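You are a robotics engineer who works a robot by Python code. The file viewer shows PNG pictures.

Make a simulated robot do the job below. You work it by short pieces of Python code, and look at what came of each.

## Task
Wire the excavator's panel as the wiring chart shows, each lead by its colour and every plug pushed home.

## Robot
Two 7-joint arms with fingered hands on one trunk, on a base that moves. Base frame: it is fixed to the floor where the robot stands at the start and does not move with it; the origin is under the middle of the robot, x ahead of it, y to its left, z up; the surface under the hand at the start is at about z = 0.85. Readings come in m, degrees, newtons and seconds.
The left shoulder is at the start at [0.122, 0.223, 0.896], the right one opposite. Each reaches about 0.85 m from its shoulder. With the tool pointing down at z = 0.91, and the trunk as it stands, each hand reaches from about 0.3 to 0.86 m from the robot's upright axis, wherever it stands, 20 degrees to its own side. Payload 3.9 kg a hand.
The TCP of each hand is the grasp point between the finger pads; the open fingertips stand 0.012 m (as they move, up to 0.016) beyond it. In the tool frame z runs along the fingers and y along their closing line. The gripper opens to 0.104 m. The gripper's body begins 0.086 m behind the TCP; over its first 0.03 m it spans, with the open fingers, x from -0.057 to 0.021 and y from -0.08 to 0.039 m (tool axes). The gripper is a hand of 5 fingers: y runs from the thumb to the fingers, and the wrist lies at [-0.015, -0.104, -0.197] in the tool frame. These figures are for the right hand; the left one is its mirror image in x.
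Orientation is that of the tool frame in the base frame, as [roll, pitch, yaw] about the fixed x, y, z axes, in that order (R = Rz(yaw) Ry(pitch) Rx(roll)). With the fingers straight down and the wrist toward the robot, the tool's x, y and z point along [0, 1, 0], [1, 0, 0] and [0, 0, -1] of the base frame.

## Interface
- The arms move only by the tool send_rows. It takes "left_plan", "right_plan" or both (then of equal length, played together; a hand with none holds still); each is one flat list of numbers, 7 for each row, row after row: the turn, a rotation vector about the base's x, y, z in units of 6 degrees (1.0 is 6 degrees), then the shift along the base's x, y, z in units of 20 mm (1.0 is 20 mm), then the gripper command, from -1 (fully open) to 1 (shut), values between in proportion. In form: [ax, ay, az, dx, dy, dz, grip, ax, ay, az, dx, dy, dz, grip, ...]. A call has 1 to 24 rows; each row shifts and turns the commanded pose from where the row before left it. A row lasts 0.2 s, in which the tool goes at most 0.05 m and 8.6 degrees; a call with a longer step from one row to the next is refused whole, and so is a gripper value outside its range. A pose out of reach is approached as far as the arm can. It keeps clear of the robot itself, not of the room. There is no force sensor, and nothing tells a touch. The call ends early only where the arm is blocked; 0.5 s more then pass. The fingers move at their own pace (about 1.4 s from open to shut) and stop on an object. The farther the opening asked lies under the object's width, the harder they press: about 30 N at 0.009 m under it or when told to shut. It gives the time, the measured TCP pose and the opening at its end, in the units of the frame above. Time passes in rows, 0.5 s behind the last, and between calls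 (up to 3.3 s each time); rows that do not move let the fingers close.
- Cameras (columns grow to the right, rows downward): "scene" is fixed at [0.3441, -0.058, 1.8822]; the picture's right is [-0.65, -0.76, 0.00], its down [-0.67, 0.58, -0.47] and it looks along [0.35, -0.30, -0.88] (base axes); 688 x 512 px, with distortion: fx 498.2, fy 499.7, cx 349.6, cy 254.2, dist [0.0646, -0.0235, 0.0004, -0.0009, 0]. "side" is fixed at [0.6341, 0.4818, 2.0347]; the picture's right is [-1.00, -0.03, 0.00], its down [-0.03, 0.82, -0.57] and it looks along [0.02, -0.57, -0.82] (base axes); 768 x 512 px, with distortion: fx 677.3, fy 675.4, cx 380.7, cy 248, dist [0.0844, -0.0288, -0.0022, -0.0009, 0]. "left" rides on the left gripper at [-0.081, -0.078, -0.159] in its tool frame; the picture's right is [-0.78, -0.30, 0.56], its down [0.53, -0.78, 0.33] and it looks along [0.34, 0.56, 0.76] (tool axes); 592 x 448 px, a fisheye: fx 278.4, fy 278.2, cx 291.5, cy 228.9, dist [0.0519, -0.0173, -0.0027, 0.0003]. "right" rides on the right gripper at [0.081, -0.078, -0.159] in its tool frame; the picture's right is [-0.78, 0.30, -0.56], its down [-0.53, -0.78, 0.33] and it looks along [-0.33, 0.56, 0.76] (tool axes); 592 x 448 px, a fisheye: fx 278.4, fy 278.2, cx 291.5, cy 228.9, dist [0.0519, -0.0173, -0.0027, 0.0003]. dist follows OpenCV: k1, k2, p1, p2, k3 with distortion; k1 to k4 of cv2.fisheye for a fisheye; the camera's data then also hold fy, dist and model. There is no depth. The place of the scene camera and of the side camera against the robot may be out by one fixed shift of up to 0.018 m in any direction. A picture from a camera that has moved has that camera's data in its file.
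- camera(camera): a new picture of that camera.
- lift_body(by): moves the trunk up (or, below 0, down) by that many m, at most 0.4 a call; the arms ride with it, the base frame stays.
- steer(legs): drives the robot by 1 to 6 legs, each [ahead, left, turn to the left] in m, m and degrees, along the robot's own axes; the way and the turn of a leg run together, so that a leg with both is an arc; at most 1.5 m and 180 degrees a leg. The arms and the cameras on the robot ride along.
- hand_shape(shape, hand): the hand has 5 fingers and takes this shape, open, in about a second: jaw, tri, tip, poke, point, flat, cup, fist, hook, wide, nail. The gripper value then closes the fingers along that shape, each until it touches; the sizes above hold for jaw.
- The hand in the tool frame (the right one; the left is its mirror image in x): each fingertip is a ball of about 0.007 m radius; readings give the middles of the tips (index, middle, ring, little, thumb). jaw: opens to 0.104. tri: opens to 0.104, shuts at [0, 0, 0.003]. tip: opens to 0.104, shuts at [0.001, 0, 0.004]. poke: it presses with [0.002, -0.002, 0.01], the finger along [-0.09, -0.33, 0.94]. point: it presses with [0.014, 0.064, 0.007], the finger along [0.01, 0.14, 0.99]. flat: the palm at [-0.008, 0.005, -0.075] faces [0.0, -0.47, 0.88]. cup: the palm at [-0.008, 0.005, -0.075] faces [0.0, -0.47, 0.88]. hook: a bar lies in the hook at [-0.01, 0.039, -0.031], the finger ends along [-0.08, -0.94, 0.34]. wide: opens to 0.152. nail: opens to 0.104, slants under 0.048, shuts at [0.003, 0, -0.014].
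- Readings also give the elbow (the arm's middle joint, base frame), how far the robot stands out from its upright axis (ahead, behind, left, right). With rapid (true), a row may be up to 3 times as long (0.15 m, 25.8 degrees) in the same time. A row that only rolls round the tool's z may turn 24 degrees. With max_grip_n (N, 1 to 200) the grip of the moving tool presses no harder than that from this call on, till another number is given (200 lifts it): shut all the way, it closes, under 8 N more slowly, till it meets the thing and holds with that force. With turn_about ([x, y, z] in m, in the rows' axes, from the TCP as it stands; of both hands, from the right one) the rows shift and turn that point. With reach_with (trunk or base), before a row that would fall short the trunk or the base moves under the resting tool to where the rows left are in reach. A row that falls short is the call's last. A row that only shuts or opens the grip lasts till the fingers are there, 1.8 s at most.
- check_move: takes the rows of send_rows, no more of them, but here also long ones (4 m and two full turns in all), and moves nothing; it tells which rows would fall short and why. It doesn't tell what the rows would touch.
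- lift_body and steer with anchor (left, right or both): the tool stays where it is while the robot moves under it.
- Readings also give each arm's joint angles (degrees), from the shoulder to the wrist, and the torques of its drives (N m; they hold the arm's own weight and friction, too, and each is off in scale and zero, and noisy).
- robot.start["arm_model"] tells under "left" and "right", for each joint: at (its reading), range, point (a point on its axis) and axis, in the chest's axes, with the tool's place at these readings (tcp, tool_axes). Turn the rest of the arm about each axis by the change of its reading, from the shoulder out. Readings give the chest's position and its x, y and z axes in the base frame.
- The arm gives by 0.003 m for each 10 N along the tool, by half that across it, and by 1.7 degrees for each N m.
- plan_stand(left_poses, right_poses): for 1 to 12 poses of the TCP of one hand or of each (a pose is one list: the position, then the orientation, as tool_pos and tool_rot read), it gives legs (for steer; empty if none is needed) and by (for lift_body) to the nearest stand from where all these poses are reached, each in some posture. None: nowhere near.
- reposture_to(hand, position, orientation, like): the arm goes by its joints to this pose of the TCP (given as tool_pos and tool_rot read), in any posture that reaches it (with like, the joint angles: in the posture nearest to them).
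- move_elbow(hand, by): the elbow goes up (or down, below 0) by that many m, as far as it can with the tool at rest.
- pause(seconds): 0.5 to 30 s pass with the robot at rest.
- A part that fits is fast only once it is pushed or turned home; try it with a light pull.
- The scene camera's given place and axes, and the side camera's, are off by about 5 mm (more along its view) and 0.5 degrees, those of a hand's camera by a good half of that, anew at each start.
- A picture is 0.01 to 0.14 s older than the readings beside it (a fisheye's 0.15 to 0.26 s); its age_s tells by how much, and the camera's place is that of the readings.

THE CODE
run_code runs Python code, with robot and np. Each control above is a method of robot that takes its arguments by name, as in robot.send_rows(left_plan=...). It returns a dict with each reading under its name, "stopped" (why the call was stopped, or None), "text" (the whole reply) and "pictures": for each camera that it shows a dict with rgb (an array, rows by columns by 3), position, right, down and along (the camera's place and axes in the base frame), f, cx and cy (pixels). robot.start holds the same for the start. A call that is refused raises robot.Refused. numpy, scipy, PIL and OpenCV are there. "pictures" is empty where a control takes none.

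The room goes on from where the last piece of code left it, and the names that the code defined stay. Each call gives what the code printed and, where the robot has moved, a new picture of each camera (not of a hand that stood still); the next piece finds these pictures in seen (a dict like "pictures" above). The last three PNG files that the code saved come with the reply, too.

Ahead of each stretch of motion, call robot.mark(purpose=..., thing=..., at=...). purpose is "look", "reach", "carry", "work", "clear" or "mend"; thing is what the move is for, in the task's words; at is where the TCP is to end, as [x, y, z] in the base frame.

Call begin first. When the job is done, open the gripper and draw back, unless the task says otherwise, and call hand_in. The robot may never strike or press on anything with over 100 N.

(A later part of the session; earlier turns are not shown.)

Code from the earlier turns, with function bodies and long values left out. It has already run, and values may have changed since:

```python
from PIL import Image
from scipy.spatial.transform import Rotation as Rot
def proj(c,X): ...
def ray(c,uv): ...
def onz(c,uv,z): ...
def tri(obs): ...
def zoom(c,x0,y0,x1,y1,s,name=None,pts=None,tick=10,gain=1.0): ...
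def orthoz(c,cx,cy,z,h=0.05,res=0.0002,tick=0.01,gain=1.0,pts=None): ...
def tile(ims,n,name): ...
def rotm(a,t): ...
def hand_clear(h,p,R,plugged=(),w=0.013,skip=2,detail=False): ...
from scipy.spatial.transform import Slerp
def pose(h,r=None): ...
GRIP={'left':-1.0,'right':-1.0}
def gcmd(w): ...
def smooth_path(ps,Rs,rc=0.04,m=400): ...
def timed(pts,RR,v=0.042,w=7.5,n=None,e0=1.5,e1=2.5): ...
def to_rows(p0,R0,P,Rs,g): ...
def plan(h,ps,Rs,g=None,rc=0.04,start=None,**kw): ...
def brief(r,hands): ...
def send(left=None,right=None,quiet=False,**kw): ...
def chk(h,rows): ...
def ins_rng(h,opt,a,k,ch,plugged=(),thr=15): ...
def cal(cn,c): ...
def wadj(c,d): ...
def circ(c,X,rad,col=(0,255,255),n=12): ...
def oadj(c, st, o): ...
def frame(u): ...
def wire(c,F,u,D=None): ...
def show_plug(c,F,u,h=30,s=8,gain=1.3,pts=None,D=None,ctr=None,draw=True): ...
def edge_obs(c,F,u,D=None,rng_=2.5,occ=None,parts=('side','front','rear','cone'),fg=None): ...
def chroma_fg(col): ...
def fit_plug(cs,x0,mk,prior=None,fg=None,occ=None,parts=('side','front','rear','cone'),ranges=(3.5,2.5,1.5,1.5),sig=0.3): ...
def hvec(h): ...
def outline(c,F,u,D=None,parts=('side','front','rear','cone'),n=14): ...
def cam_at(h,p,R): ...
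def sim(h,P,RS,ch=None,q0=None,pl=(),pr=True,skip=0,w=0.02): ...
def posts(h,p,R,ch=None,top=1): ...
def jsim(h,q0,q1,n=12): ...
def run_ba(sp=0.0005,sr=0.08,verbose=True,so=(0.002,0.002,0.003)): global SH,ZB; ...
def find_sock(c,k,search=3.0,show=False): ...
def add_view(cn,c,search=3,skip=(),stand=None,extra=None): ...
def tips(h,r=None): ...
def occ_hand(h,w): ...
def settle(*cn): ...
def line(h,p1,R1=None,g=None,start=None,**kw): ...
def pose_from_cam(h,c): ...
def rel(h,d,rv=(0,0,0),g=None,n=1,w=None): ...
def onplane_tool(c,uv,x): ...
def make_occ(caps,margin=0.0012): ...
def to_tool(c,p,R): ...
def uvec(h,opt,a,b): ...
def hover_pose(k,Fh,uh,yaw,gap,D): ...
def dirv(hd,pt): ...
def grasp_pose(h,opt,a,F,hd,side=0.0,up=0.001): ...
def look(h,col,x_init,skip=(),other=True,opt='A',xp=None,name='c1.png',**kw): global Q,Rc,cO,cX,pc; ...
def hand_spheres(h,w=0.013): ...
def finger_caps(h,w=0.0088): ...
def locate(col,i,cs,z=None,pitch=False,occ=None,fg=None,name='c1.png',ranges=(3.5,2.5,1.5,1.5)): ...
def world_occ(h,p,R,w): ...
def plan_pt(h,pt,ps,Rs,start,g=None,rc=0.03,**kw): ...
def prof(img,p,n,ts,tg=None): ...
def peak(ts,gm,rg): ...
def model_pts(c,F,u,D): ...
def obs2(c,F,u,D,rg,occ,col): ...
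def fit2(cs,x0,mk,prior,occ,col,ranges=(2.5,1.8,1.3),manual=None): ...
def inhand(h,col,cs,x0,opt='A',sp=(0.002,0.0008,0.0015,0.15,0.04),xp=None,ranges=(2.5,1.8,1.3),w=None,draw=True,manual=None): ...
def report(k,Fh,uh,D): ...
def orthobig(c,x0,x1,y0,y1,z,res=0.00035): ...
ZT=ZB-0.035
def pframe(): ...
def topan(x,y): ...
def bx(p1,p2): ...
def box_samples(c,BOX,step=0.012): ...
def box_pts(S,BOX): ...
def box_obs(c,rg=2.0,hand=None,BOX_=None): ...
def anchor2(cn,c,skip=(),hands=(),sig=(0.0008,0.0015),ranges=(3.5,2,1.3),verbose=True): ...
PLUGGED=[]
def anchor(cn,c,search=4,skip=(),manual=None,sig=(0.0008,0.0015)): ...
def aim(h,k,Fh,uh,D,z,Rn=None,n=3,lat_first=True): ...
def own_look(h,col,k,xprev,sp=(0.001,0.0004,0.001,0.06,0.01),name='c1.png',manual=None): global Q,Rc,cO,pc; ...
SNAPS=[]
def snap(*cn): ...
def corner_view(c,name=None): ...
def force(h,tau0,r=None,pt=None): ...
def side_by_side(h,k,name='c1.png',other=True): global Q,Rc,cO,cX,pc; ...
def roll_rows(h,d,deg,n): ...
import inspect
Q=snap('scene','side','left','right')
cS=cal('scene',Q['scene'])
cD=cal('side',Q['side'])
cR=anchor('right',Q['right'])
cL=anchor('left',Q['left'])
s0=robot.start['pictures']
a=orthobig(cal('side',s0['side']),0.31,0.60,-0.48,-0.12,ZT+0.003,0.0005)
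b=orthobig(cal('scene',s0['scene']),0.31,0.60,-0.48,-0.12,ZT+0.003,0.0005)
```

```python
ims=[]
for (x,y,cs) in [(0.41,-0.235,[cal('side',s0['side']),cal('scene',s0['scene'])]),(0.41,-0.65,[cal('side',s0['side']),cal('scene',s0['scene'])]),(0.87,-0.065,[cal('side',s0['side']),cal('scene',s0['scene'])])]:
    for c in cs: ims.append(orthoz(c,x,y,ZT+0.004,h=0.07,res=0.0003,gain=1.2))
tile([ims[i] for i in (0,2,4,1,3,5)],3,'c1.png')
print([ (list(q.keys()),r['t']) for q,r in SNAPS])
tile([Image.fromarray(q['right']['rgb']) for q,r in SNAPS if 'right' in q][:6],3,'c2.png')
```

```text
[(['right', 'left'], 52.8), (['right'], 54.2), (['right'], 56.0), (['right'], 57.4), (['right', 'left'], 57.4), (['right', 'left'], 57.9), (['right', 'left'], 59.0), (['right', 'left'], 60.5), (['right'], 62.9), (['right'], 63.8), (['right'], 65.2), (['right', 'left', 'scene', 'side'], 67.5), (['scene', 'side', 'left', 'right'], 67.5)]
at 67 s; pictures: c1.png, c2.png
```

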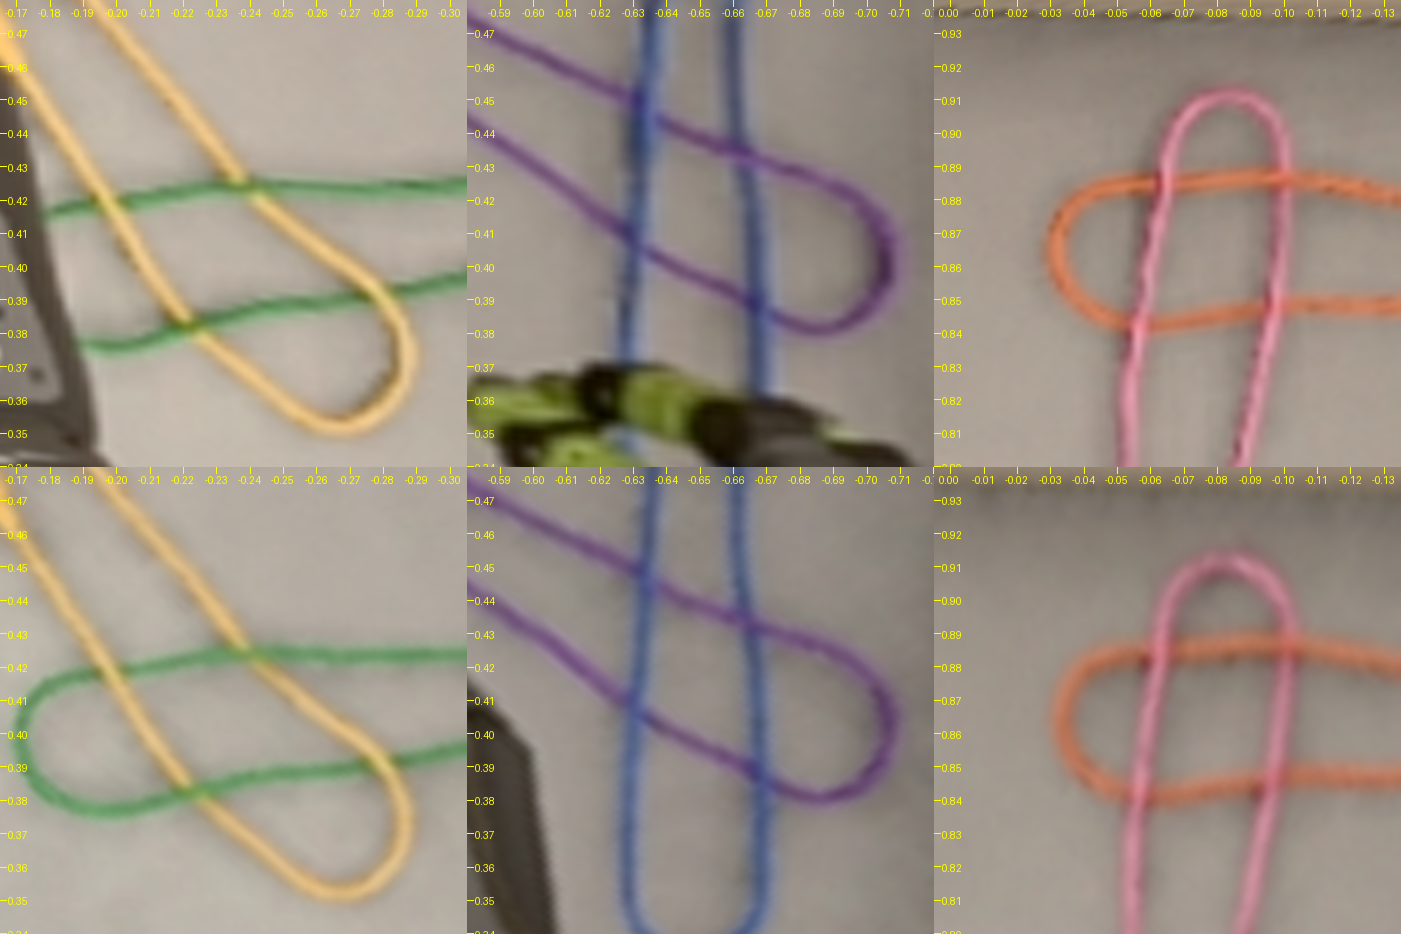

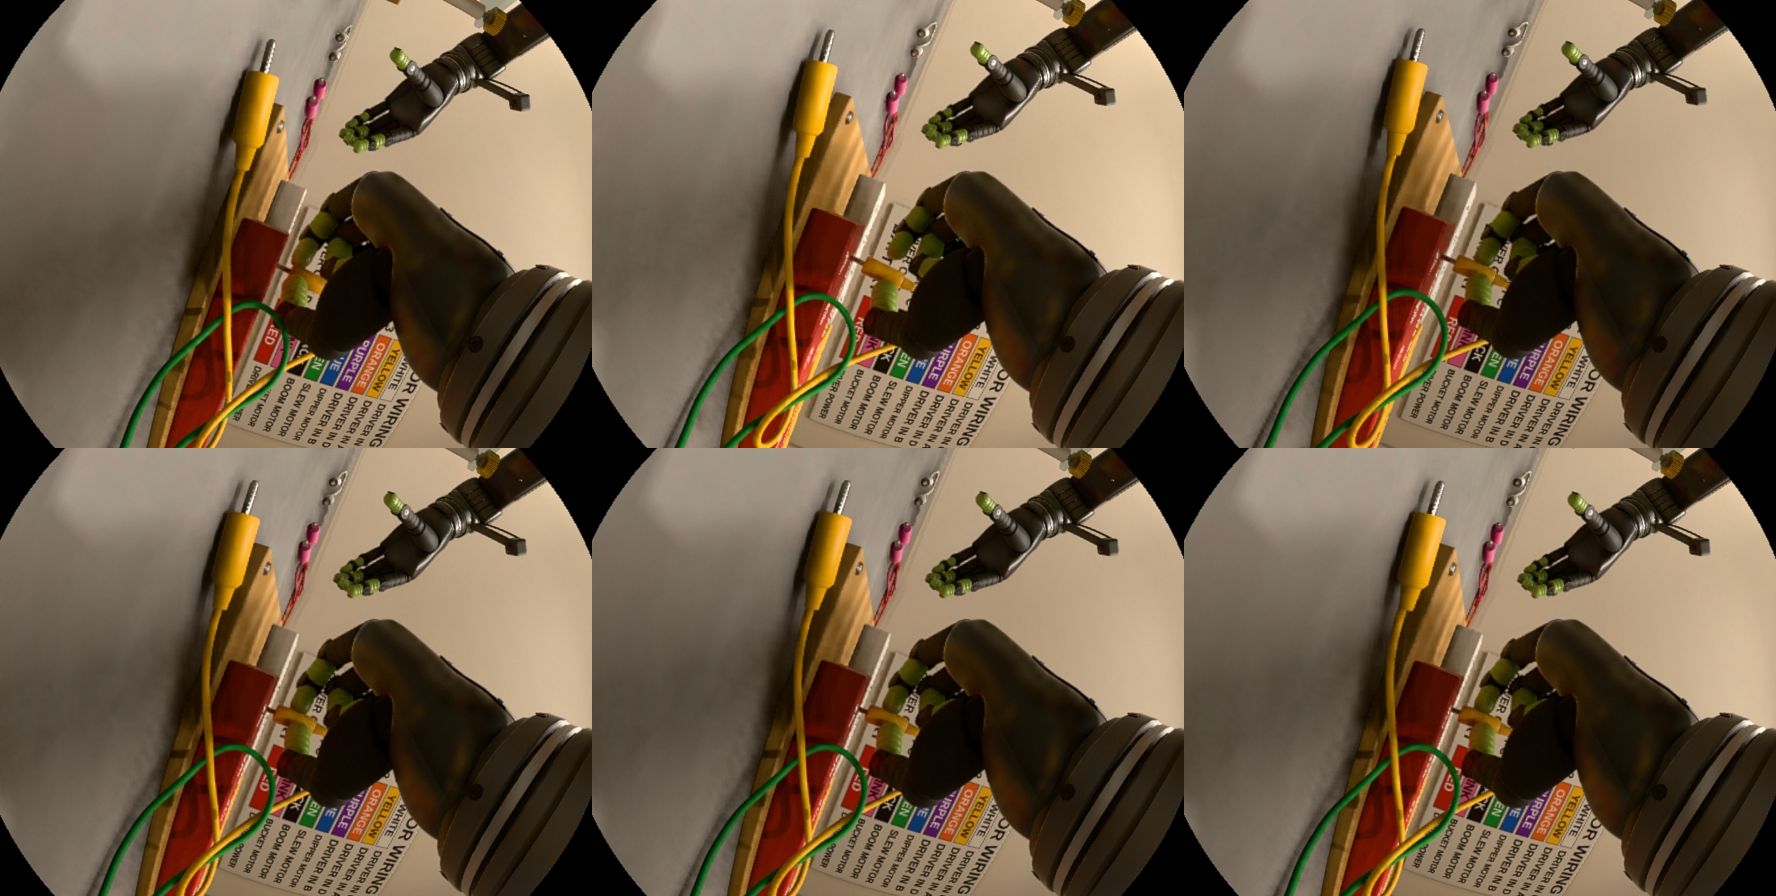

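```python
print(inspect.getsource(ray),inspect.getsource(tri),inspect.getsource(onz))
gR=np.array([[43,430],[55,400],[70,370],[85,345],[105,323],[125,305],[146,290],[165,284],[182,289],[192,302],[195,318],[192,338],[183,350],[168,360],[152,367],[130,377],[105,392],[80,413],[50,440]],float)
# epipolar marks in the left and scene pictures for depths along each ray
def epi(cA,uv,cB,ds): 
    d=ray(cA,[uv])[0];return cA['position']+np.outer(ds,d)
def curve_pts(c,col,box):
    im=c['rgb'].astype(float);x0,y0,x1,y1=box;s=im[y0:y1,x0:x1]
    m=(s[...,1]-np.maximum(s[...,0],s[...,2])>18)&(s[...,0]<0.62*s[...,1]) 
    v,u=np.nonzero(m);return np.c_[u+x0,v+y0]
gs=curve_pts(cS,'green',(355,335,430,368));gl=curve_pts(cL,'green',(468,200,492,228))
ds=np.arange(0.08,0.26,0.0005)
for uv in gR:
    X=epi(cR,uv,None,ds);o=[]
    for c,g in((cS,gs),(cL,gl)):
        p=proj(c,X);e=np.linalg.norm(p[:,None]-g[None],axis=2).min(1);ok=(e<0.8)&(X[:,2]>ZT-0.003)
        idx=np.nonzero(ok)[0];grp=np.split(idx,np.nonzero(np.diff(idx)>2)[0]+1) if len(idx) else []
        o.append([np.round(X[int(g_.mean())],3).tolist() for g_ in grp])
    print(uv,o)
```

```text
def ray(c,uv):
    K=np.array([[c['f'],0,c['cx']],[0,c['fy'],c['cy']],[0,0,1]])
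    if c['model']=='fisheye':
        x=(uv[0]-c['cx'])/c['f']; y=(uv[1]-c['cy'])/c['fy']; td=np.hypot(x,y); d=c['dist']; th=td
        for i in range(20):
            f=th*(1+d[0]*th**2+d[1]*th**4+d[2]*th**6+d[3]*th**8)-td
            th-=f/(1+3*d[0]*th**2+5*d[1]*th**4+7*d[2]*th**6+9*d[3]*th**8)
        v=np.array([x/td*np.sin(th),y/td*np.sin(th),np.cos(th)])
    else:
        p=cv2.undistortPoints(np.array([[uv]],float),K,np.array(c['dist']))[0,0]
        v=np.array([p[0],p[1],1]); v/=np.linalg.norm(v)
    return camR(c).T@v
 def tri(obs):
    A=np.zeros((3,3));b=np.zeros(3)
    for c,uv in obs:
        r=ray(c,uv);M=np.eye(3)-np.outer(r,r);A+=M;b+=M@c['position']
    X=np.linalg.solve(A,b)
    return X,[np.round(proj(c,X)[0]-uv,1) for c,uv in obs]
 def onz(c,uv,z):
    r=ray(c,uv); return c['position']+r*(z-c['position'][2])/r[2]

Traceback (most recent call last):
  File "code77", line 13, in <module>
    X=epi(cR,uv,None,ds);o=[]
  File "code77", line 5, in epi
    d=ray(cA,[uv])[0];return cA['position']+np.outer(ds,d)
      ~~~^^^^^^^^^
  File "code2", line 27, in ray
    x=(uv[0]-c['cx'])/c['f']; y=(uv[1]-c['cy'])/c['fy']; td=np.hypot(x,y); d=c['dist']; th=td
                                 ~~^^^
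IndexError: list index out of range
at 67 s; pictures: none, as the robot has not moved
```

```python
def epi(cA,uv,cB,ds): return cA['position']+np.outer(ds,ray(cA,uv))
for uv in gR:
    X=epi(cR,uv,None,ds);o=[]
    for c,g in((cS,gs),(cL,gl)):
        p=proj(c,X);e=np.linalg.norm(p[:,None]-g[None],axis=2).min(1);ok=(e<0.8)&(X[:,2]>ZT-0.003)
        idx=np.nonzero(ok)[0];grp=np.split(idx,np.nonzero(np.diff(idx)>2)[0]+1) if len(idx) else []
        o.append([np.round(X[int(g_.mean())],3).tolist() for g_ in grp])
    print(uv,o)
print(cR['position'])
for uv in gR[6:12]: print(uv,[np.round(epi(cR,uv,None,[d])[0],3).tolist() for d in(0.14,0.15,0.16,0.17)])
```

```text
[ 43. 430.] [[[0.491, -0.323, 0.857]], []]
[ 55. 400.] [[[0.509, -0.315, 0.852]], []]
[ 70. 370.] [[], []]
[ 85. 345.] [[], [[0.535, -0.287, 0.852]]]
[105. 323.] [[], [[0.546, -0.273, 0.857]]]
[125. 305.] [[], [[0.553, -0.26, 0.864]]]
[146. 290.] [[], []]
[165. 284.] [[], [[0.563, -0.24, 0.88]]]
[182. 289.] [[], [[0.558, -0.236, 0.893]]]
[192. 302.] [[], [[0.578, -0.25, 0.896]]]
[195. 318.] [[], []]
[192. 338.] [[[0.546, -0.255, 0.909]], []]
[183. 350.] [[[0.542, -0.262, 0.908]], []]
[168. 360.] [[], []]
[152. 367.] [[[0.531, -0.272, 0.897]], []]
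[130. 377.] [[], []]
[105. 392.] [[], []]
[ 80. 413.] [[[0.508, -0.31, 0.871]], []]
[ 50. 440.] [[[0.489, -0.322, 0.864]], []]
[ 0.4145 -0.1798  0.9359]
[146. 290.] [[0.532, -0.235, 0.883], [0.541, -0.239, 0.88], [0.549, -0.243, 0.876], [0.557, -0.247, 0.872]]
[165. 284.] [[0.537, -0.23, 0.89], [0.546, -0.233, 0.887], [0.555, -0.237, 0.884], [0.563, -0.24, 0.88]]
[182. 289.] [[0.54, -0.229, 0.898], [0.549, -0.233, 0.895], [0.558, -0.236, 0.893], [0.567, -0.24, 0.89]]
[192. 302.] [[0.54, -0.233, 0.905], [0.549, -0.237, 0.903], [0.558, -0.241, 0.901], [0.567, -0.245, 0.898]]
[195. 318.] [[0.538, -0.24, 0.909], [0.547, -0.244, 0.907], [0.556, -0.248, 0.905], [0.565, -0.253, 0.904]]
[192. 338.] [[0.534, -0.248, 0.912], [0.543, -0.253, 0.91], [0.551, -0.258, 0.908], [0.56, -0.263, 0.907]]
at 67 s; pictures: none, as the robot has not moved
```

```python
def R_yz(y,z):
    z=np.array(z,float);z/=np.linalg.norm(z);y=np.array(y,float);y=y-z*(y@z);y/=np.linalg.norm(y);return np.c_[np.cross(y,z),y,z]
rad=np.radians;deg=np.degrees
def Rtilt(yh,lean=0,roll=0):
    """tool y heads to yh; lean>0: little-finger side low (option A); roll>0: wrist/thumb side lower"""
    R=R_yz(hvec(rad(yh)),[0,0,-1]);return R@rotm(np.array([0,1.,0]),-rad(lean))@rotm(np.array([1.,0,0]),-rad(roll))
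Gc=np.array([0.555,-0.241,0.900]);RING=np.array([0.0026,-0.0007,-0.0235])
print(np.round(Rtilt(-32,-25),2),np.round(Rtilt(-32,0,30),2))
for yh,ln in((-32,-25),(-20,-20),(-32,-10),(148,20)):
    R=Rtilt(yh,ln);print(yh,ln,'clear',hand_clear('right',Gc-R@RING,R,PLUGGED,0.03,0,True));posts('right',Gc-R@RING,R)
for X in([0.53,-0.27,1.17],[0.46,-0.22,1.17],[0.42,-0.17,1.09],[0.46,-0.33,0.87]):
  for yh,ln,ro in((-32,0,0),(-10,0,20),(-32,25,0),(-60,20,0)):
    R=Rtilt(yh,ln,ro);print(X,yh,ln,ro);posts('right',np.array(X)-R@RING,R)
```

```text
[[ 0.48  0.85  0.22]
 [ 0.77 -0.53  0.36]
 [ 0.42  0.   -0.91]] [[ 0.53  0.73  0.42]
 [ 0.85 -0.46 -0.26]
 [ 0.    0.5  -0.87]]
-32 -25 clear {'board': (23.8, 0), 'blocks': (-0.8, 0), 'plugs': (29.6, 2)}
   [  68.   23. -103.  104.   19.  -64.  122.] margin 40 clear 150 [ 0.2802 -0.5173  1.1342]
   [  95.    7. -137.  104. -157.   52.  -23.] margin 7 clear 204 [ 0.3482 -0.4593  1.2684]
-20 -20 clear {'board': (23.4, 0), 'blocks': (-1.4, 0), 'plugs': (22.1, 2)}
   [  70.   24. -103.  103.   25.  -57.  106.] margin 41 clear 143 [ 0.2791 -0.5238  1.1443]
   [  82.   20. -117.  103. -154.   52.  -60.] margin 10 clear 153 [ 0.3065 -0.5143  1.1979]
-32 -10 clear {'board': (22.9, 0), 'blocks': (-0.9, 0), 'plugs': (30.0, 2)}
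   [  73.   15. -105.  100.   30.  -76.  113.] margin 38 clear 181 [ 0.3135 -0.4871  1.1537]
   [  90.    7. -125.  100. -140.   64.  -50.] margin 22 clear 210 [ 0.3493 -0.4574  1.2408]
148 20 clear {'board': (23.8, 1), 'blocks': (-0.0, 1), 'plugs': (26.2, 6)}
   [  72.    4.  -91.   47.  118.  -86. -139.] margin 27 clear 155 [ 0.3439 -0.428   1.1486]
   [ 72.   4. -91.  47. -62.  86.  41.] margin 27 clear 155 [ 0.3439 -0.428   1.1486]
[0.53, -0.27, 1.17] -32 0 0
   [ 125.   16. -110.  110.   81.  -77.  104.] margin 34 clear 191 [ 0.2784 -0.4763  1.4292]
   [ 125.   16. -110.  110.  -99.   77.  -76.] margin 34 clear 191 [ 0.2784 -0.4763  1.4292]
[0.53, -0.27, 1.17] -10 0 20
   [ 137.   16. -128.  126.   50.  -56.  118.] margin 18 clear 203 [ 0.2394 -0.463   1.4793]
   [ 137.   16. -128.  126. -130.   56.  -62.] margin 18 clear 203 [ 0.2394 -0.463   1.4793]
[0.53, -0.27, 1.17] -32 25 0
   [ 127.    1. -114.   97.   90.  -92.   89.] margin 23 clear 268 [ 0.3106 -0.3991  1.4418]
   [ 127.    1. -114.   97.  -90.   92.  -91.] margin 23 clear 268 [ 0.3106 -0.3991  1.4418]
[0.53, -0.27, 1.17] -60 20 0
   [ 129.   -6. -120.   86.  106.  -96.  106.] margin 17 clear 306 [ 0.3174 -0.3614  1.4469]
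   [ 129.   -6. -120.   86.  -74.   96.  -74.] margin 17 clear 306 [ 0.3174 -0.3614  1.4469]
[0.46, -0.22, 1.17] -32 0 0
   [ 146.    5. -119.  121.   95.  -62.  117.] margin 23 clear 275 [ 0.2332 -0.3908  1.5186]
   [ 146.    5. -119.  121.  -85.   62.  -63.] margin 23 clear 275 [ 0.2332 -0.3908  1.5186]
[0.46, -0.22, 1.17] -10 0 20
   [ 160.   -4. -132.  137.   53.  -46.  146.] margin 7 clear 343 [ 0.1875 -0.3213  1.5551]
   [ 160.   -4. -132.  137. -127.   46.  -34.] margin 7 clear 343 [ 0.1875 -0.3213  1.5551]
[0.46, -0.22, 1.17] -32 25 0
   [ 132.   -3. -109.  108.   98.  -94.  101.] margin 20 clear 299 [ 0.2989 -0.368   1.4679]
   [ 132.   -3. -109.  108.  -82.   94.  -79.] margin 20 clear 299 [ 0.2989 -0.368   1.4679]
[0.46, -0.22, 1.17] -60 20 0
   [ 132.   -7. -113.   98.  112.  -99.  119.] margin 16 clear 320 [ 0.3063 -0.3473  1.4641]
   [ 132.   -7. -113.   98.  -68.   99.  -61.] margin 16 clear 320 [ 0.3063 -0.3473  1.4641]
[0.42, -0.17, 1.09] -32 0 0
   [ 128.   -4. -111.  126.   82.  -76.  139.] margin 18 clear 297 [ 0.3146 -0.3704  1.448 ]
   [ 128.   -4. -111.  126.  -98.   76.  -41.] margin 18 clear 297 [ 0.3146 -0.3704  1.448 ]
[0.42, -0.17, 1.09] -10 0 20
   [ 146.  -18. -124.  140.   51.  -66.  160.] margin 4 clear 319 [ 0.2696 -0.2679  1.5009]
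   [ 146.  -18. -124.  140. -129.   66.  -20.] margin 4 clear 319 [ 0.2696 -0.2679  1.5009]
[0.42, -0.17, 1.09] -32 25 0
   [ 116.  -12. -105.  111.   90. -103.  118.] margin 11 clear 270 [ 0.3554 -0.3387  1.3874]
   [ 116.  -12. -105.  111.  -90.  103.  -62.] margin 11 clear 270 [ 0.3554 -0.3387  1.3874]
[0.42, -0.17, 1.09] -60 20 0
   [ 118.  -14. -108.  102.  106. -102.  137.] margin 9 clear 265 [ 0.3534 -0.3251  1.3941]
   [ 118.  -14. -108.  102.  -74.  102.  -43.] margin 9 clear 265 [ 0.3534 -0.3251  1.3941]
[0.46, -0.33, 0.87] -32 0 0
   [  76.   28. -117.  115.   26.  -80.  116.] margin 29 clear 120 [ 0.2675 -0.547   1.173 ]
   [  87.   22. -130.  115. -149.   74.  -52.] margin 15 clear 142 [ 0.3022 -0.5249  1.2252]
[0.46, -0.33, 0.87] -10 0 20
   [  65.   38. -117.  119.  -13.  -71.  107.] margin 25 clear 91 [ 0.2064 -0.5741  1.1321]
   [  23.   39.  -67.  119.  164.   62. -111.] margin 0 clear 111 [ 0.0831 -0.5286  1.0121]
[0.46, -0.33, 0.87] -32 25 0
   [  82.   11. -124.  105.   45.  -94.  109.] margin 21 clear 175 [ 0.3355 -0.4728  1.1978]
   [  82.   11. -124.  105. -135.   94.  -71.] margin 21 clear 175 [ 0.3355 -0.4728  1.1978]
[0.46, -0.33, 0.87] -60 20 0
   [  85.    6. -125.   96.   65.  -94.  130.] margin 21 clear 182 [ 0.3518 -0.4474  1.2147]
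   [  85.    6. -125.   96. -115.   94.  -50.] margin 21 clear 182 [ 0.3518 -0.4474  1.2147]
at 67 s; pictures: none, as the robot has not moved
```

```python
Rg=Rtilt(-30,-20);p0,R0=pose('right')
Rmid=Slerp([0,1],Rot.from_matrix([R0,Rg]))(0.6).as_matrix()
Hg=Gc-Rg[:,2]*0.04
rows,P,RS=plan_pt('right',RING,[[0.58,-0.21,0.965],Hg],[Rmid,Rg],(p0,R0),g=gcmd(0.026))
print(len(rows));sim('right',P,RS,pl=PLUGGED);t=chk('right',rows)
if 'short' not in t.split('\n')[0] or True:
    pass
```

```text
18
right 18 rows; joint margin [33 34 34 35 35 35 36 36 35 34 34 34 34 34 35 35 35 35] 
 arm [168 170 173 177 180 183 186 188 187 181 175 169 162 156 151 147 141 142] 
 hand [36 37 37 37 36 36 35 34 33 33 31 31 31 32 35 41 39 38] 
 q end [ 46.  22. -70. 109.  17. -79.  89.]
every row is in reach
at 67 s; pictures: scene, side
```

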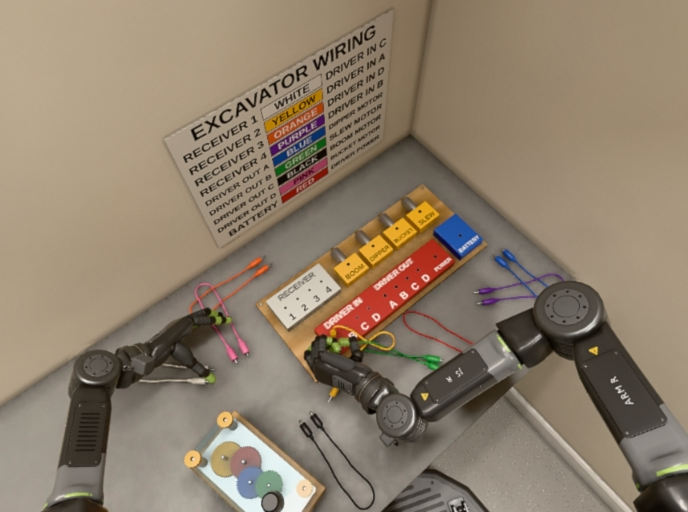

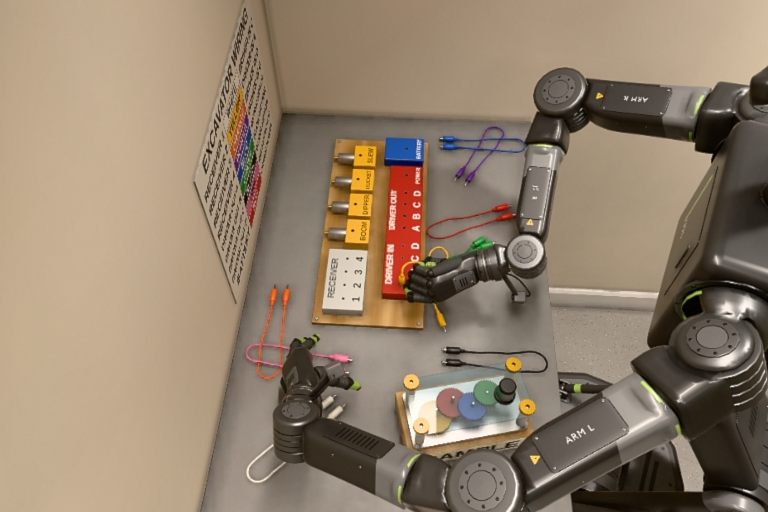

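```python
robot.mark(purpose='reach',thing='green lead (its bight, woven with the yellow lead)',at=list(map(float,Gc-Rg@RING)))
send(right=rows)
Q=snap('right','left');cR2=anchor('right',Q['right']);cL2=anchor('left',Q['left']);print(cR2['nudge'],list(cR2['obs']))
G3=np.array([(0.535,-0.287,0.853),(0.553,-0.26,0.864),(0.563,-0.24,0.88),(0.558,-0.236,0.893),Gc,(0.546,-0.255,0.909),(0.531,-0.272,0.897)])
m=proj(cR2,Gc)[0];a=zoom(cR2,m[0]-70,m[1]-70,m[0]+70,m[1]+70,5,gain=1.5,pts=list(proj(cR2,G3)))
m=proj(cL2,Gc)[0];b=zoom(cL2,m[0]-40,m[1]-40,m[0]+40,m[1]+40,8,gain=1.5,pts=list(proj(cL2,G3)))
tile([a,b],2,'c1.png')
```

```text
t 71.3 stopped: None chest [0.1074, -0.0882, 1.2558] base [0.1294, -0.1003, -22.7]
right [0.5512, -0.2495, 0.9151] [-180.0, -19.8, 59.9] open 0.0261 
   q [45.4, 22.0, -69.3, 109.2, 16.1, -79.8, 88.4] elbow [0.226, -0.4961, 1.0428] 
   tips [0.0019, 0.0192, -0.014] [0.0015, -0.0205, -0.0154] tau [14.63, -0.41, 4.05, 5.18, -0.8, 0.45, -0.07]
[-0.0009  0.0003 -0.0011 -0.0102  0.0009  0.0123] ['R1', 'R2', 'R3', 'R4', 'IB', 'PW', 'BAT', 'BOOM', 'DIP', 'BUC', 'SLEW']
at 71 s; pictures: scene, right, side, c1.png
```

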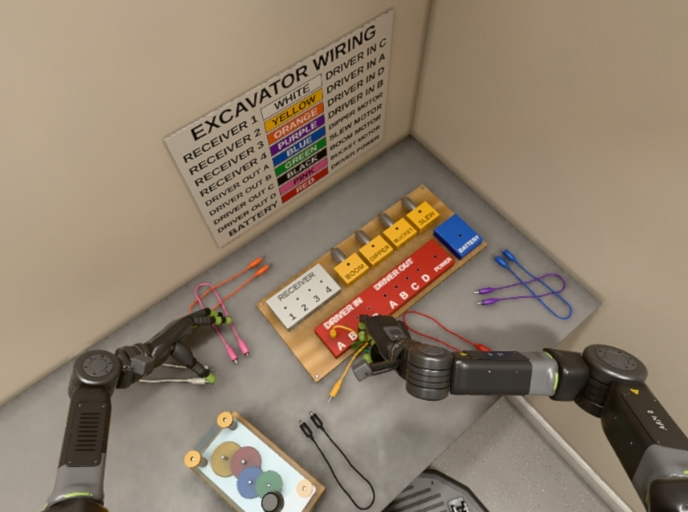

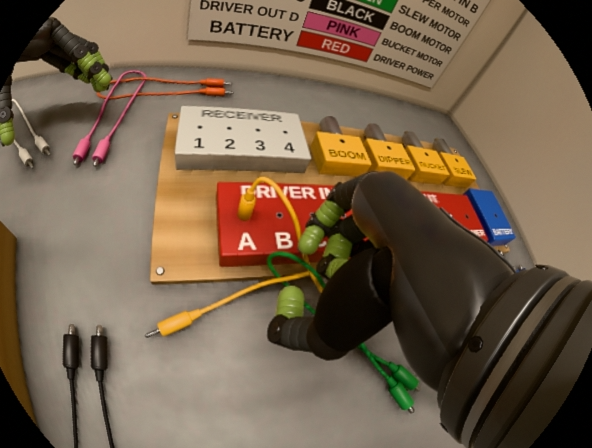

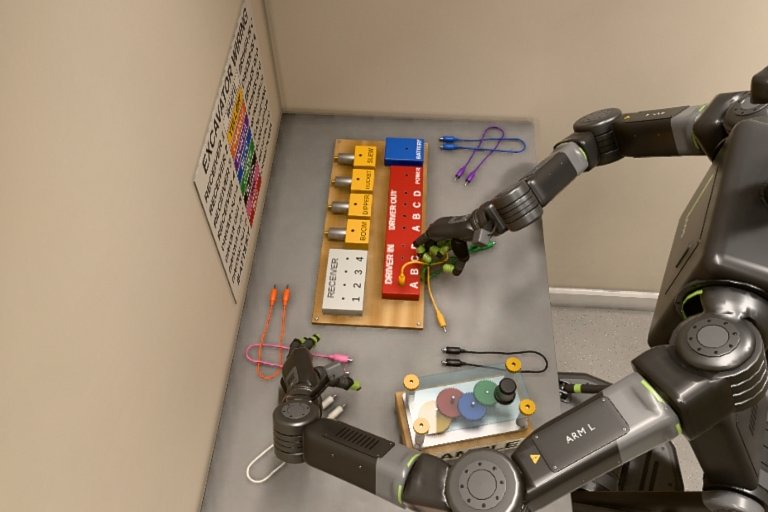

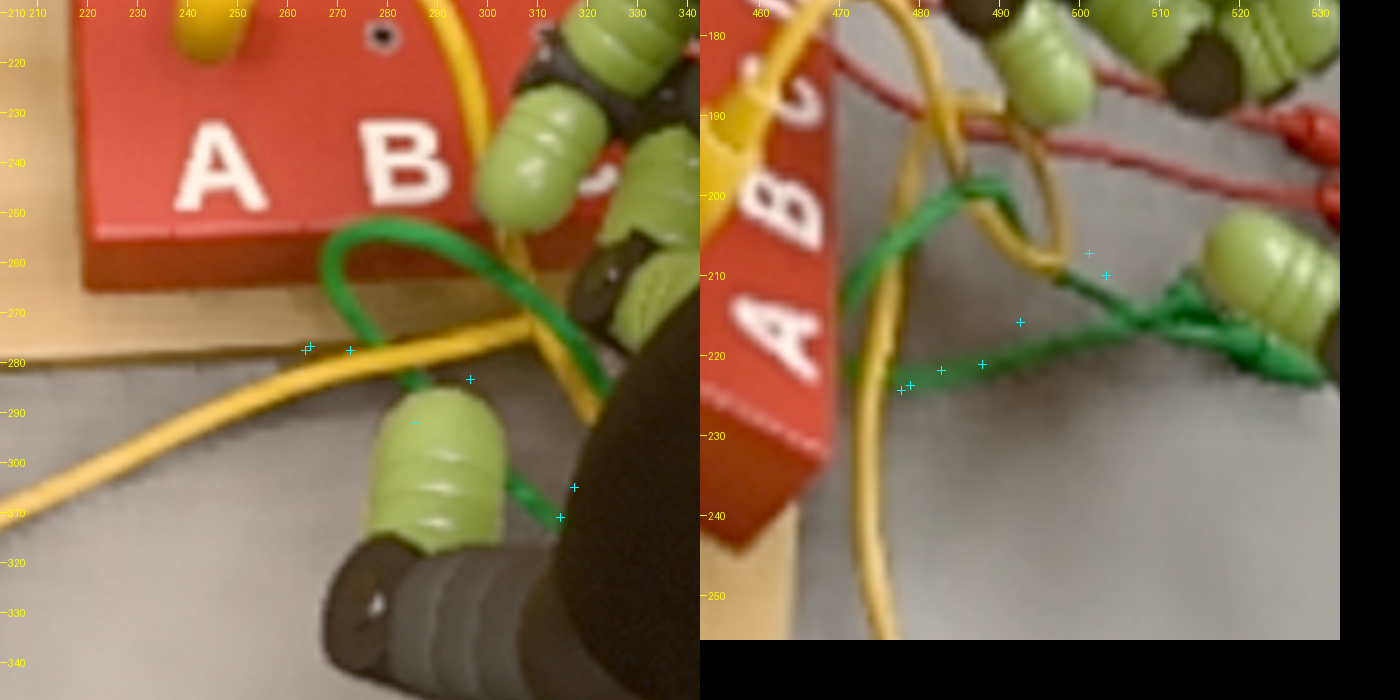

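```python
Q=snap('right');cR3=anchor('right',Q['right']);print(cR3['nudge'],cR3['position'],cR2['position'],np.abs(Q['right']['rgb'].astype(int)-cR2['rgb']).mean())
def dense(p,n=20):
    p=np.array(p,float);t=np.arange(len(p));from scipy.interpolate import CubicSpline
    return CubicSpline(t,p)(np.linspace(0,len(p)-1,n*len(p)))
g2=dense([(315,313),(303,302),(286,284),(276,274),(269,262),(271,256),(280,253),(292,256),(304,264),(315,274),(325,285)])
g3=dense([(470,213),(473,208),(478,204),(483,200),(488,198.5),(491,201),(493,205),(500,211),(508,216)])
for uv in gR[3:15]:
    X=epi(cR,uv,None,ds);o=[]
    for c,g in((cR3,g2),(cL2,g3)):
        p=proj(c,X);e=np.linalg.norm(p[:,None]-g[None],axis=2).min(1);ok=(e<0.6)&(X[:,2]>ZT-0.003)
        idx=np.nonzero(ok)[0];grp=np.split(idx,np.nonzero(np.diff(idx)>2)[0]+1) if len(idx) else []
        o.append([np.round(X[int(g_.mean())],3).tolist() for g_ in grp])
    print(uv,o)
y2=dense([(205,312),(230,298),(255,286),(280,279),(305,273)]);y3=dense([(288,207),(295,220),(300,237),(304,254),(311,274),(321,290)])
for uv,g in(((143,230),y2),((146,290),y2),((149,330),y2),((250,315),y3),((220,329),y3),((195,335),y3),((160,351),y3)):
    X=epi(cR,uv,None,ds);e=np.linalg.norm(proj(cR3,X)[:,None]-g[None],axis=2).min(1);print('yellow',uv,X[e.argmin()],e.min())
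```

```text
[-0.0009  0.0003 -0.0011 -0.0103  0.0008  0.0123] [ 0.4912 -0.1899  1.0875] [ 0.4912 -0.1899  1.0875] 8.911883144305019
[ 85. 345.] [[[0.534, -0.286, 0.853]], []]
[105. 323.] [[[0.548, -0.274, 0.856]], []]
[125. 305.] [[[0.561, -0.264, 0.86]], []]
[146. 290.] [[[0.571, -0.253, 0.866], [0.594, -0.264, 0.856]], []]
[165. 284.] [[[0.581, -0.248, 0.874]], []]
[182. 289.] [[[0.575, -0.243, 0.888]], [[0.581, -0.246, 0.886]]]
[192. 302.] [[[0.561, -0.242, 0.9], [0.576, -0.249, 0.896]], [[0.578, -0.25, 0.896]]]
[195. 318.] [[[0.55, -0.246, 0.907], [0.571, -0.256, 0.902]], [[0.573, -0.257, 0.902]]]
[192. 338.] [[[0.539, -0.251, 0.911], [0.562, -0.264, 0.906]], [[0.562, -0.264, 0.906]]]
[183. 350.] [[[0.533, -0.256, 0.91], [0.555, -0.27, 0.905]], []]
[168. 360.] [[[0.528, -0.262, 0.905], [0.55, -0.278, 0.899]], []]
[152. 367.] [[[0.525, -0.268, 0.899]], [[0.55, -0.288, 0.891]]]
yellow (143, 230) [ 0.5545 -0.2141  0.8609] 0.30389454613410627
yellow (146, 290) [ 0.5624 -0.2489  0.87  ] 0.3624323262595483
yellow (149, 330) [ 0.5634 -0.2734  0.8784] 0.1711903117595704
yellow (250, 315) [ 0.5957 -0.2491  0.9322] 3.970781491052331
yellow (220, 329) [ 0.5833 -0.2617  0.9176] 0.20884417378380807
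yellow (195, 335) [ 0.5719 -0.267   0.9054] 0.161373613820778
yellow (160, 351) [ 0.5522 -0.2761  0.8925] 0.24469138633737236
at 71 s; pictures: none, as the robot has not moved
```

```python
def fpose(h,pt,X,R): return np.array(X)-R@pt
THB=np.array([0.0015,-0.0205,-0.0154]);Rh=Rtilt(-45,-15,25);nrm=hvec(rad(-45))
T1=np.array([0.572,-0.261,0.891]);T0=T1-nrm*0.019+[0,0,0.001]
p0,R0=pose_from_cam('right',cR3);print(p0,pose('right')[0],'thumb now',p0+R0@THB)
p0,R0=pose('right')
rows1,P,RS=plan_pt('right',THB,[T0+[0,0,0.025],T0,T1],[Rh,Rh,Rh],(p0,R0),rc=0.008,g=gcmd(0.026),n=9)
print(np.round([p+R@THB for p,R in zip(P,RS)],3));sim('right',P,RS,pl=PLUGGED,w=0.026)
```

```text
[ 0.5516 -0.2491  0.9139] [ 0.5512 -0.2495  0.9151] thumb now [ 0.5319 -0.2423  0.9288]
[[ 0.533 -0.243  0.929]
 [ 0.538 -0.244  0.927]
 [ 0.542 -0.244  0.925]
 [ 0.547 -0.245  0.923]
 [ 0.551 -0.246  0.921]
 [ 0.555 -0.247  0.918]
 [ 0.559 -0.248  0.901]
 [ 0.568 -0.257  0.891]
 [ 0.572 -0.261  0.891]]
right 9 rows; joint margin [35 31 28 25 21 18 18 21 22] 
 arm [141 133 125 118 115 113 111 111 112] 
 hand [38 38 38 39 36 32 17  4  0] 
 q end [ 43.  10. -81.  93. -19. -93. 107.]
at 71 s; pictures: none, as the robot has not moved
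```

```python
def rows_pt(h,pt,Xs,Rs,g=None,start=None):
    p0,R0=start or pose(h);P=[np.array(X)-R@pt for X,R in zip(Xs,Rs)]
    return to_rows(p0,R0,P,Rs,GRIP[h] if g is None else g),P,Rs
def slerp(Ra,Rb,t): return Slerp([0,1],Rot.from_matrix([Ra,Rb]))(t).as_matrix()
X0=p0+R0@THB;Xs=[X0+(T0+[0,0,0.022]-X0)*t for t in(.1,.35,.6,.85)]+[T0+[0,0,0.014],T0+[0,0,0.003],T0+nrm*0.003,T1-nrm*0.005,T1]
Rs=list(slerp(R0,Rh,[.12,.36,.6,.84,1,1,1,1,1]))
rows,P,RS=rows_pt('right',THB,Xs,Rs);print(np.abs(np.linalg.norm(rows[:,:3],axis=1)).max()*6)
robot.mark(purpose='reach',thing='green lead (its bight, woven with the yellow lead)',at=list(map(float,P[-1])))
send(right=rows)
Q=snap('right','left');cR2=anchor('right',Q['right']);cL2=anchor('left',Q['left']);pc,Rc=pose_from_cam('right',cR2);print('thumb',pc+Rc@THB)
m=proj(cR2,T1)[0];a=zoom(cR2,m[0]-70,m[1]-70,m[0]+70,m[1]+70,5,gain=1.5)
m=proj(cL2,T1)[0];b=zoom(cL2,m[0]-40,m[1]-40,m[0]+40,m[1]+40,8,gain=1.5)
tile([a,b],2,'c1.png')
```

```text
7.920638790576525
t 73.6 stopped: None chest [0.1075, -0.0879, 1.2558] base [0.1294, -0.1003, -22.7]
right [0.5881, -0.2803, 0.885] [154.9, -15.2, 45.3] open 0.0261 
   q [42.6, 10.7, -80.5, 94.3, -19.6, -93.4, 107.0] elbow [0.2449, -0.4336, 1.0179] 
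   tips [0.0021, 0.0206, -0.014] [0.0015, -0.0205, -0.0154] tau [14.11, -1.84, 3.3, 5.02, -1.49, -0.02, -0.01]
thumb [ 0.5714 -0.2627  0.8909]
at 74 s; pictures: scene, right, side, c1.png
```

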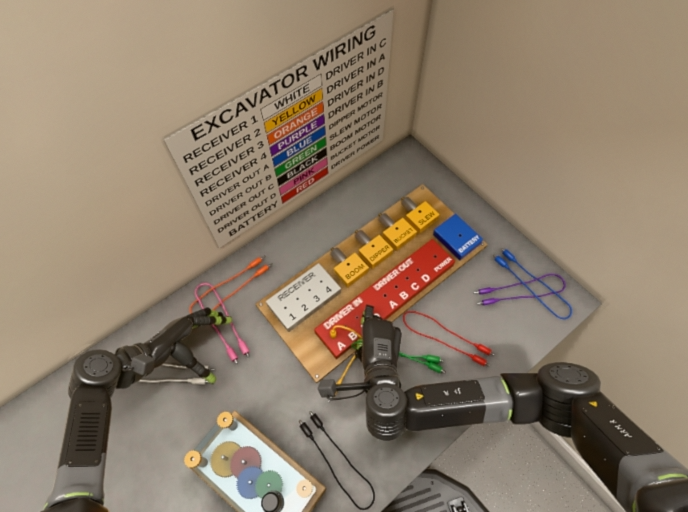

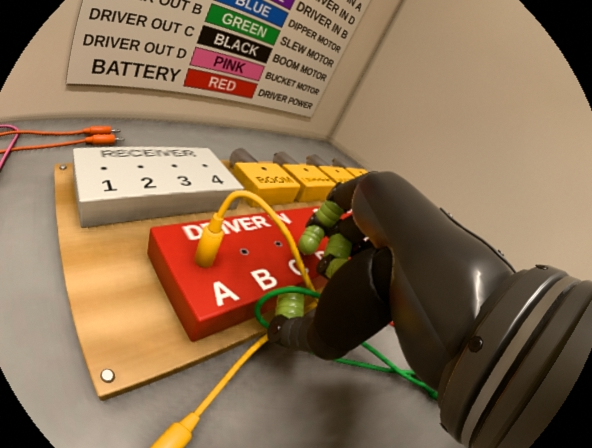

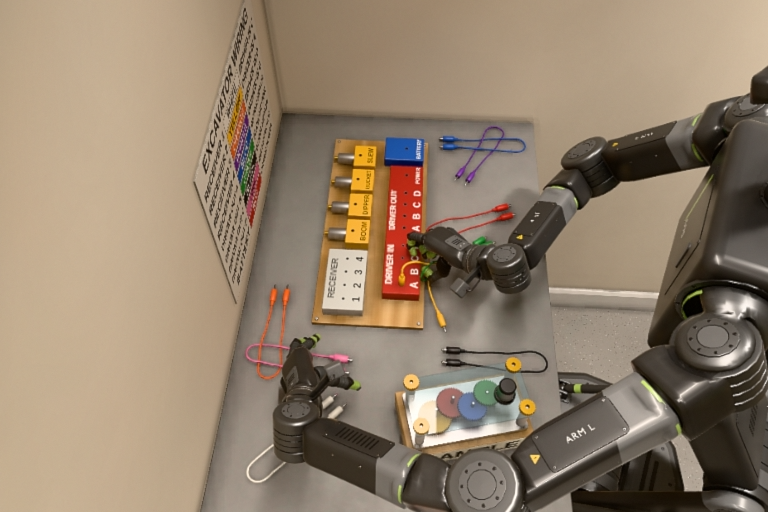

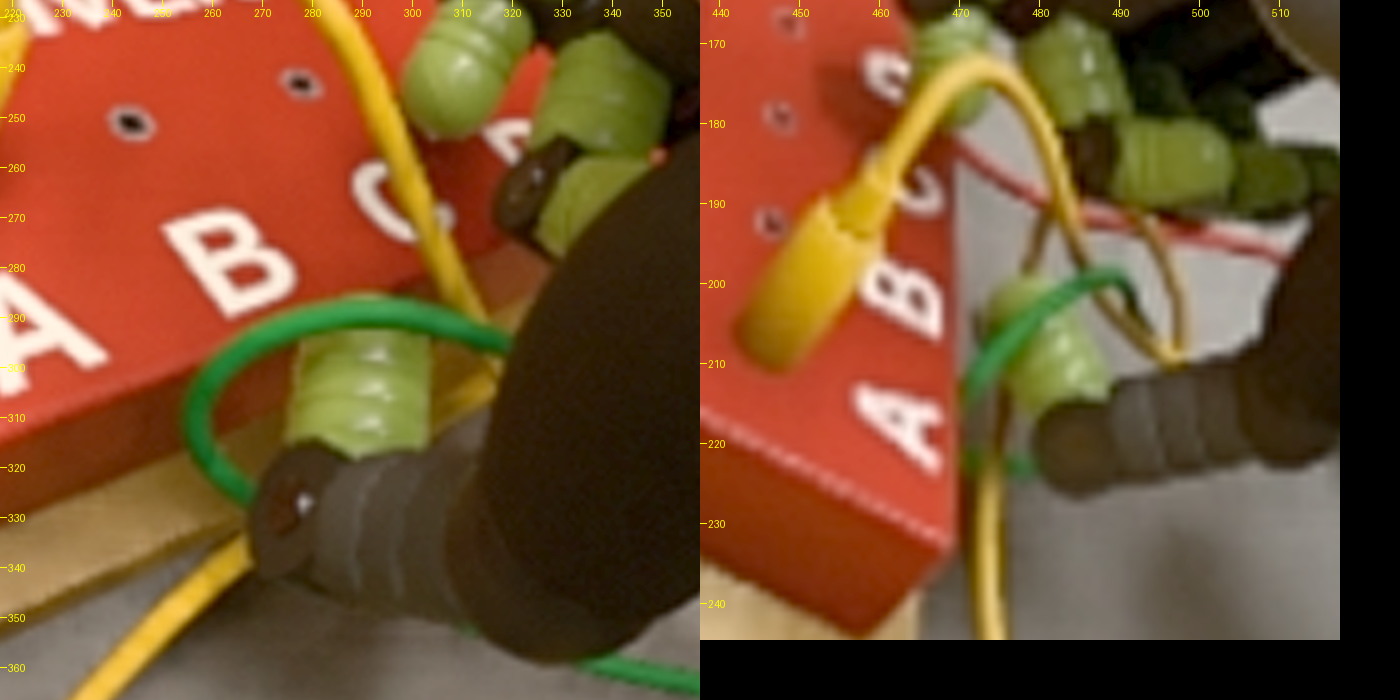

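```python
robot.mark(purpose='work',thing='green lead (lift it out of the yellow lead)',at=[0.57,-0.27,0.955])
g0=GRIP['right']
rows=np.r_[rel('right',[-0.001,-0.001,0.008]),rel('right',[-0.003,0,0.014]),rel('right',[-0.005,0.002,0.016]),rel('right',[-0.004,0.002,0.014],g=gcmd(0.012)),rel('right',[-0.003,0.001,0.010],g=1),rel('right',[-0.002,0,0.006],g=1)]
send(right=rows,max_grip_n=10)
Q=snap('right','left');cR2=cal('right',Q['right']);cL2=cal('left',Q['left']);pc,Rc=pose('right');X=pc+Rc@RING
m=proj(cR2,X)[0];a=zoom(cR2,m[0]-90,m[1]-70,m[0]+50,m[1]+70,5,gain=1.5)
m=proj(cL2,X-[0,0,.03])[0];b=zoom(cL2,m[0]-60,m[1]-60,m[0]+60,m[1]+60,6,gain=1.5)
tile([a,b],2,'c1.png')
```

```text
t 75.3 stopped: None chest [0.1076, -0.0878, 1.2555] base [0.1294, -0.1003, -22.7]
right [0.5693, -0.2754, 0.9541] [155.2, -15.2, 45.4] open 0.0059 
   q [45.5, 11.5, -77.5, 106.2, -17.0, -103.5, 100.4] elbow [0.254, -0.4432, 1.0328] 
   tips [0.0039, 0.0071, -0.013] [0.0025, -0.0128, -0.0136] tau [14.9, -2.36, 3.35, 4.45, -1.51, -0.02, 0.0]
at 76 s; pictures: scene, right, side, c1.png
```

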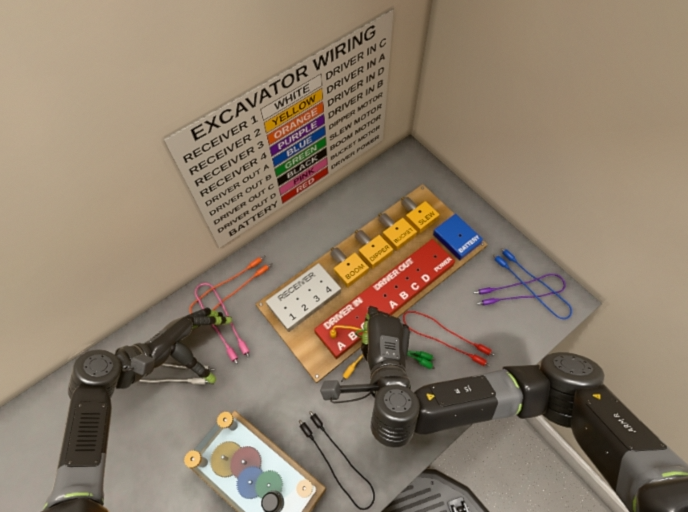

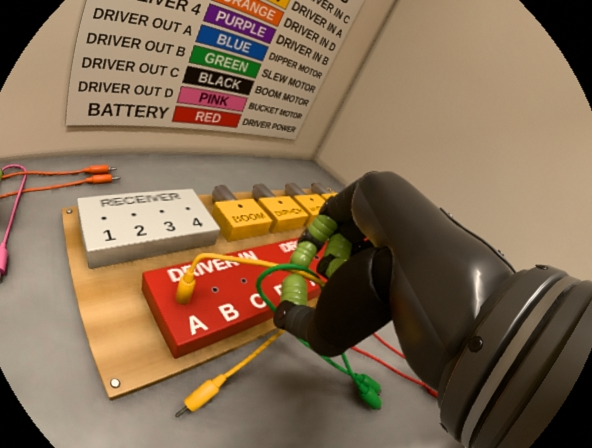

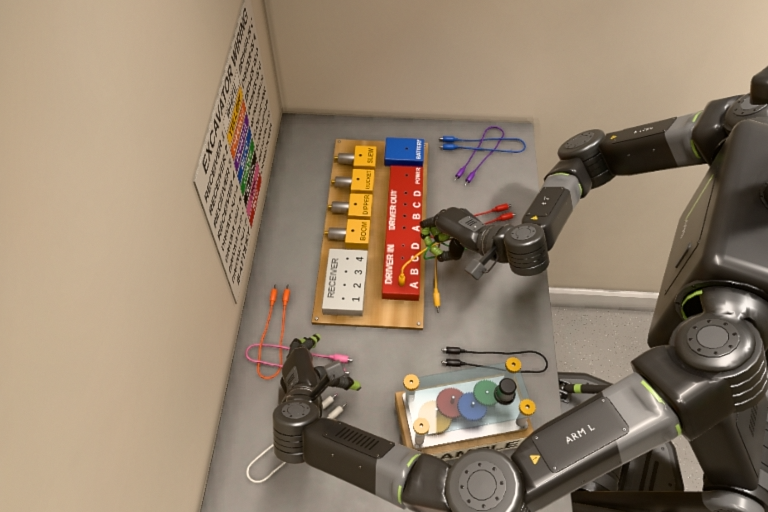

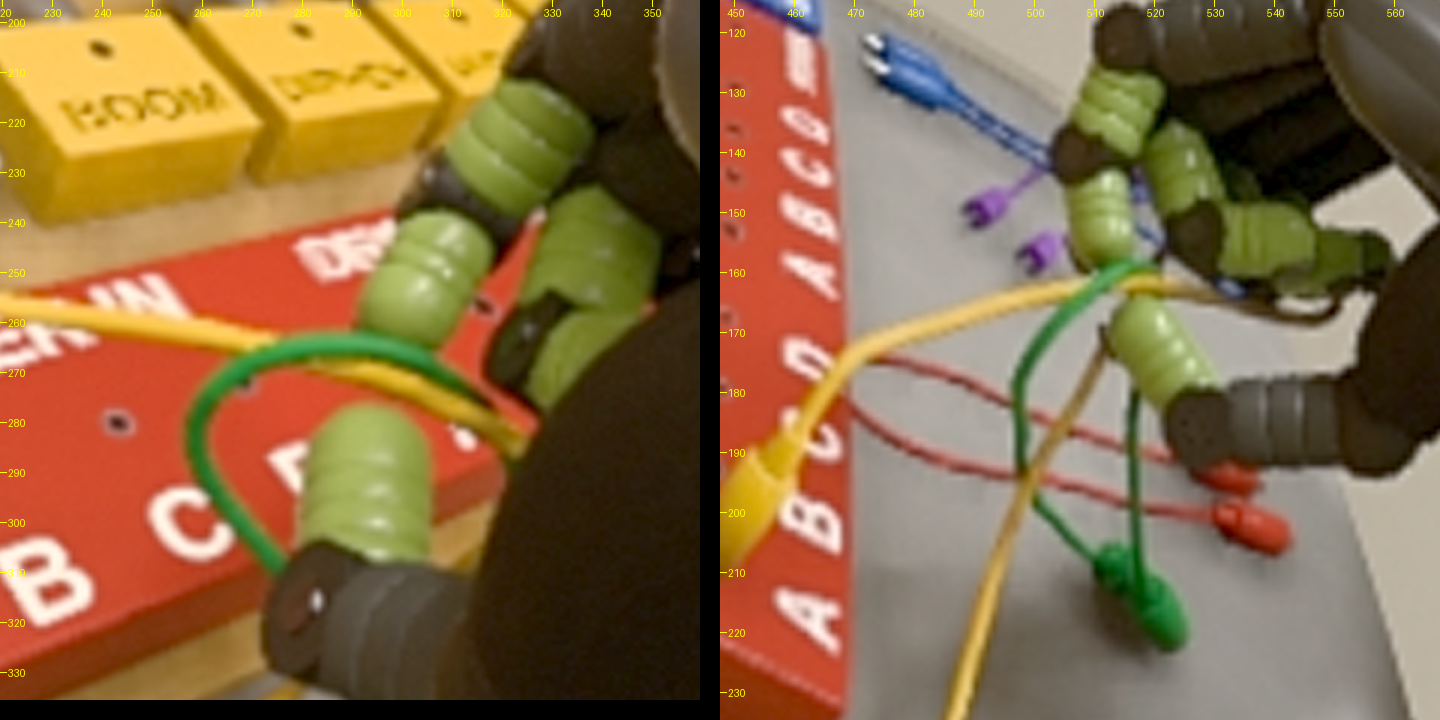

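```python
Q=snap('right','left','side','scene');cR2=cal('right',Q['right']);cL2=anchor('left',Q['left'])
r=robot.camera(camera='right');print({k:r[k] for k in r if 'opening' in k or 'fingertips' in k or k=='t'})
m=proj(cR2,X)[0];a=zoom(cR2,m[0]-50,m[1]-35,m[0]+50,m[1]+65,7,gain=1.5)
m=proj(cL2,X)[0];b=zoom(cL2,m[0]-35,m[1]-25,m[0]+45,m[1]+55,9,gain=1.7)
c_=cal('side',Q['side']);m=proj(c_,X)[0];c=zoom(c_,m[0]-35,m[1]-25,m[0]+45,m[1]+65,8,gain=1.5)
tile([a,b,c],2,'c1.png')
```

```text
{}
at 77 s; pictures: c1.png
```

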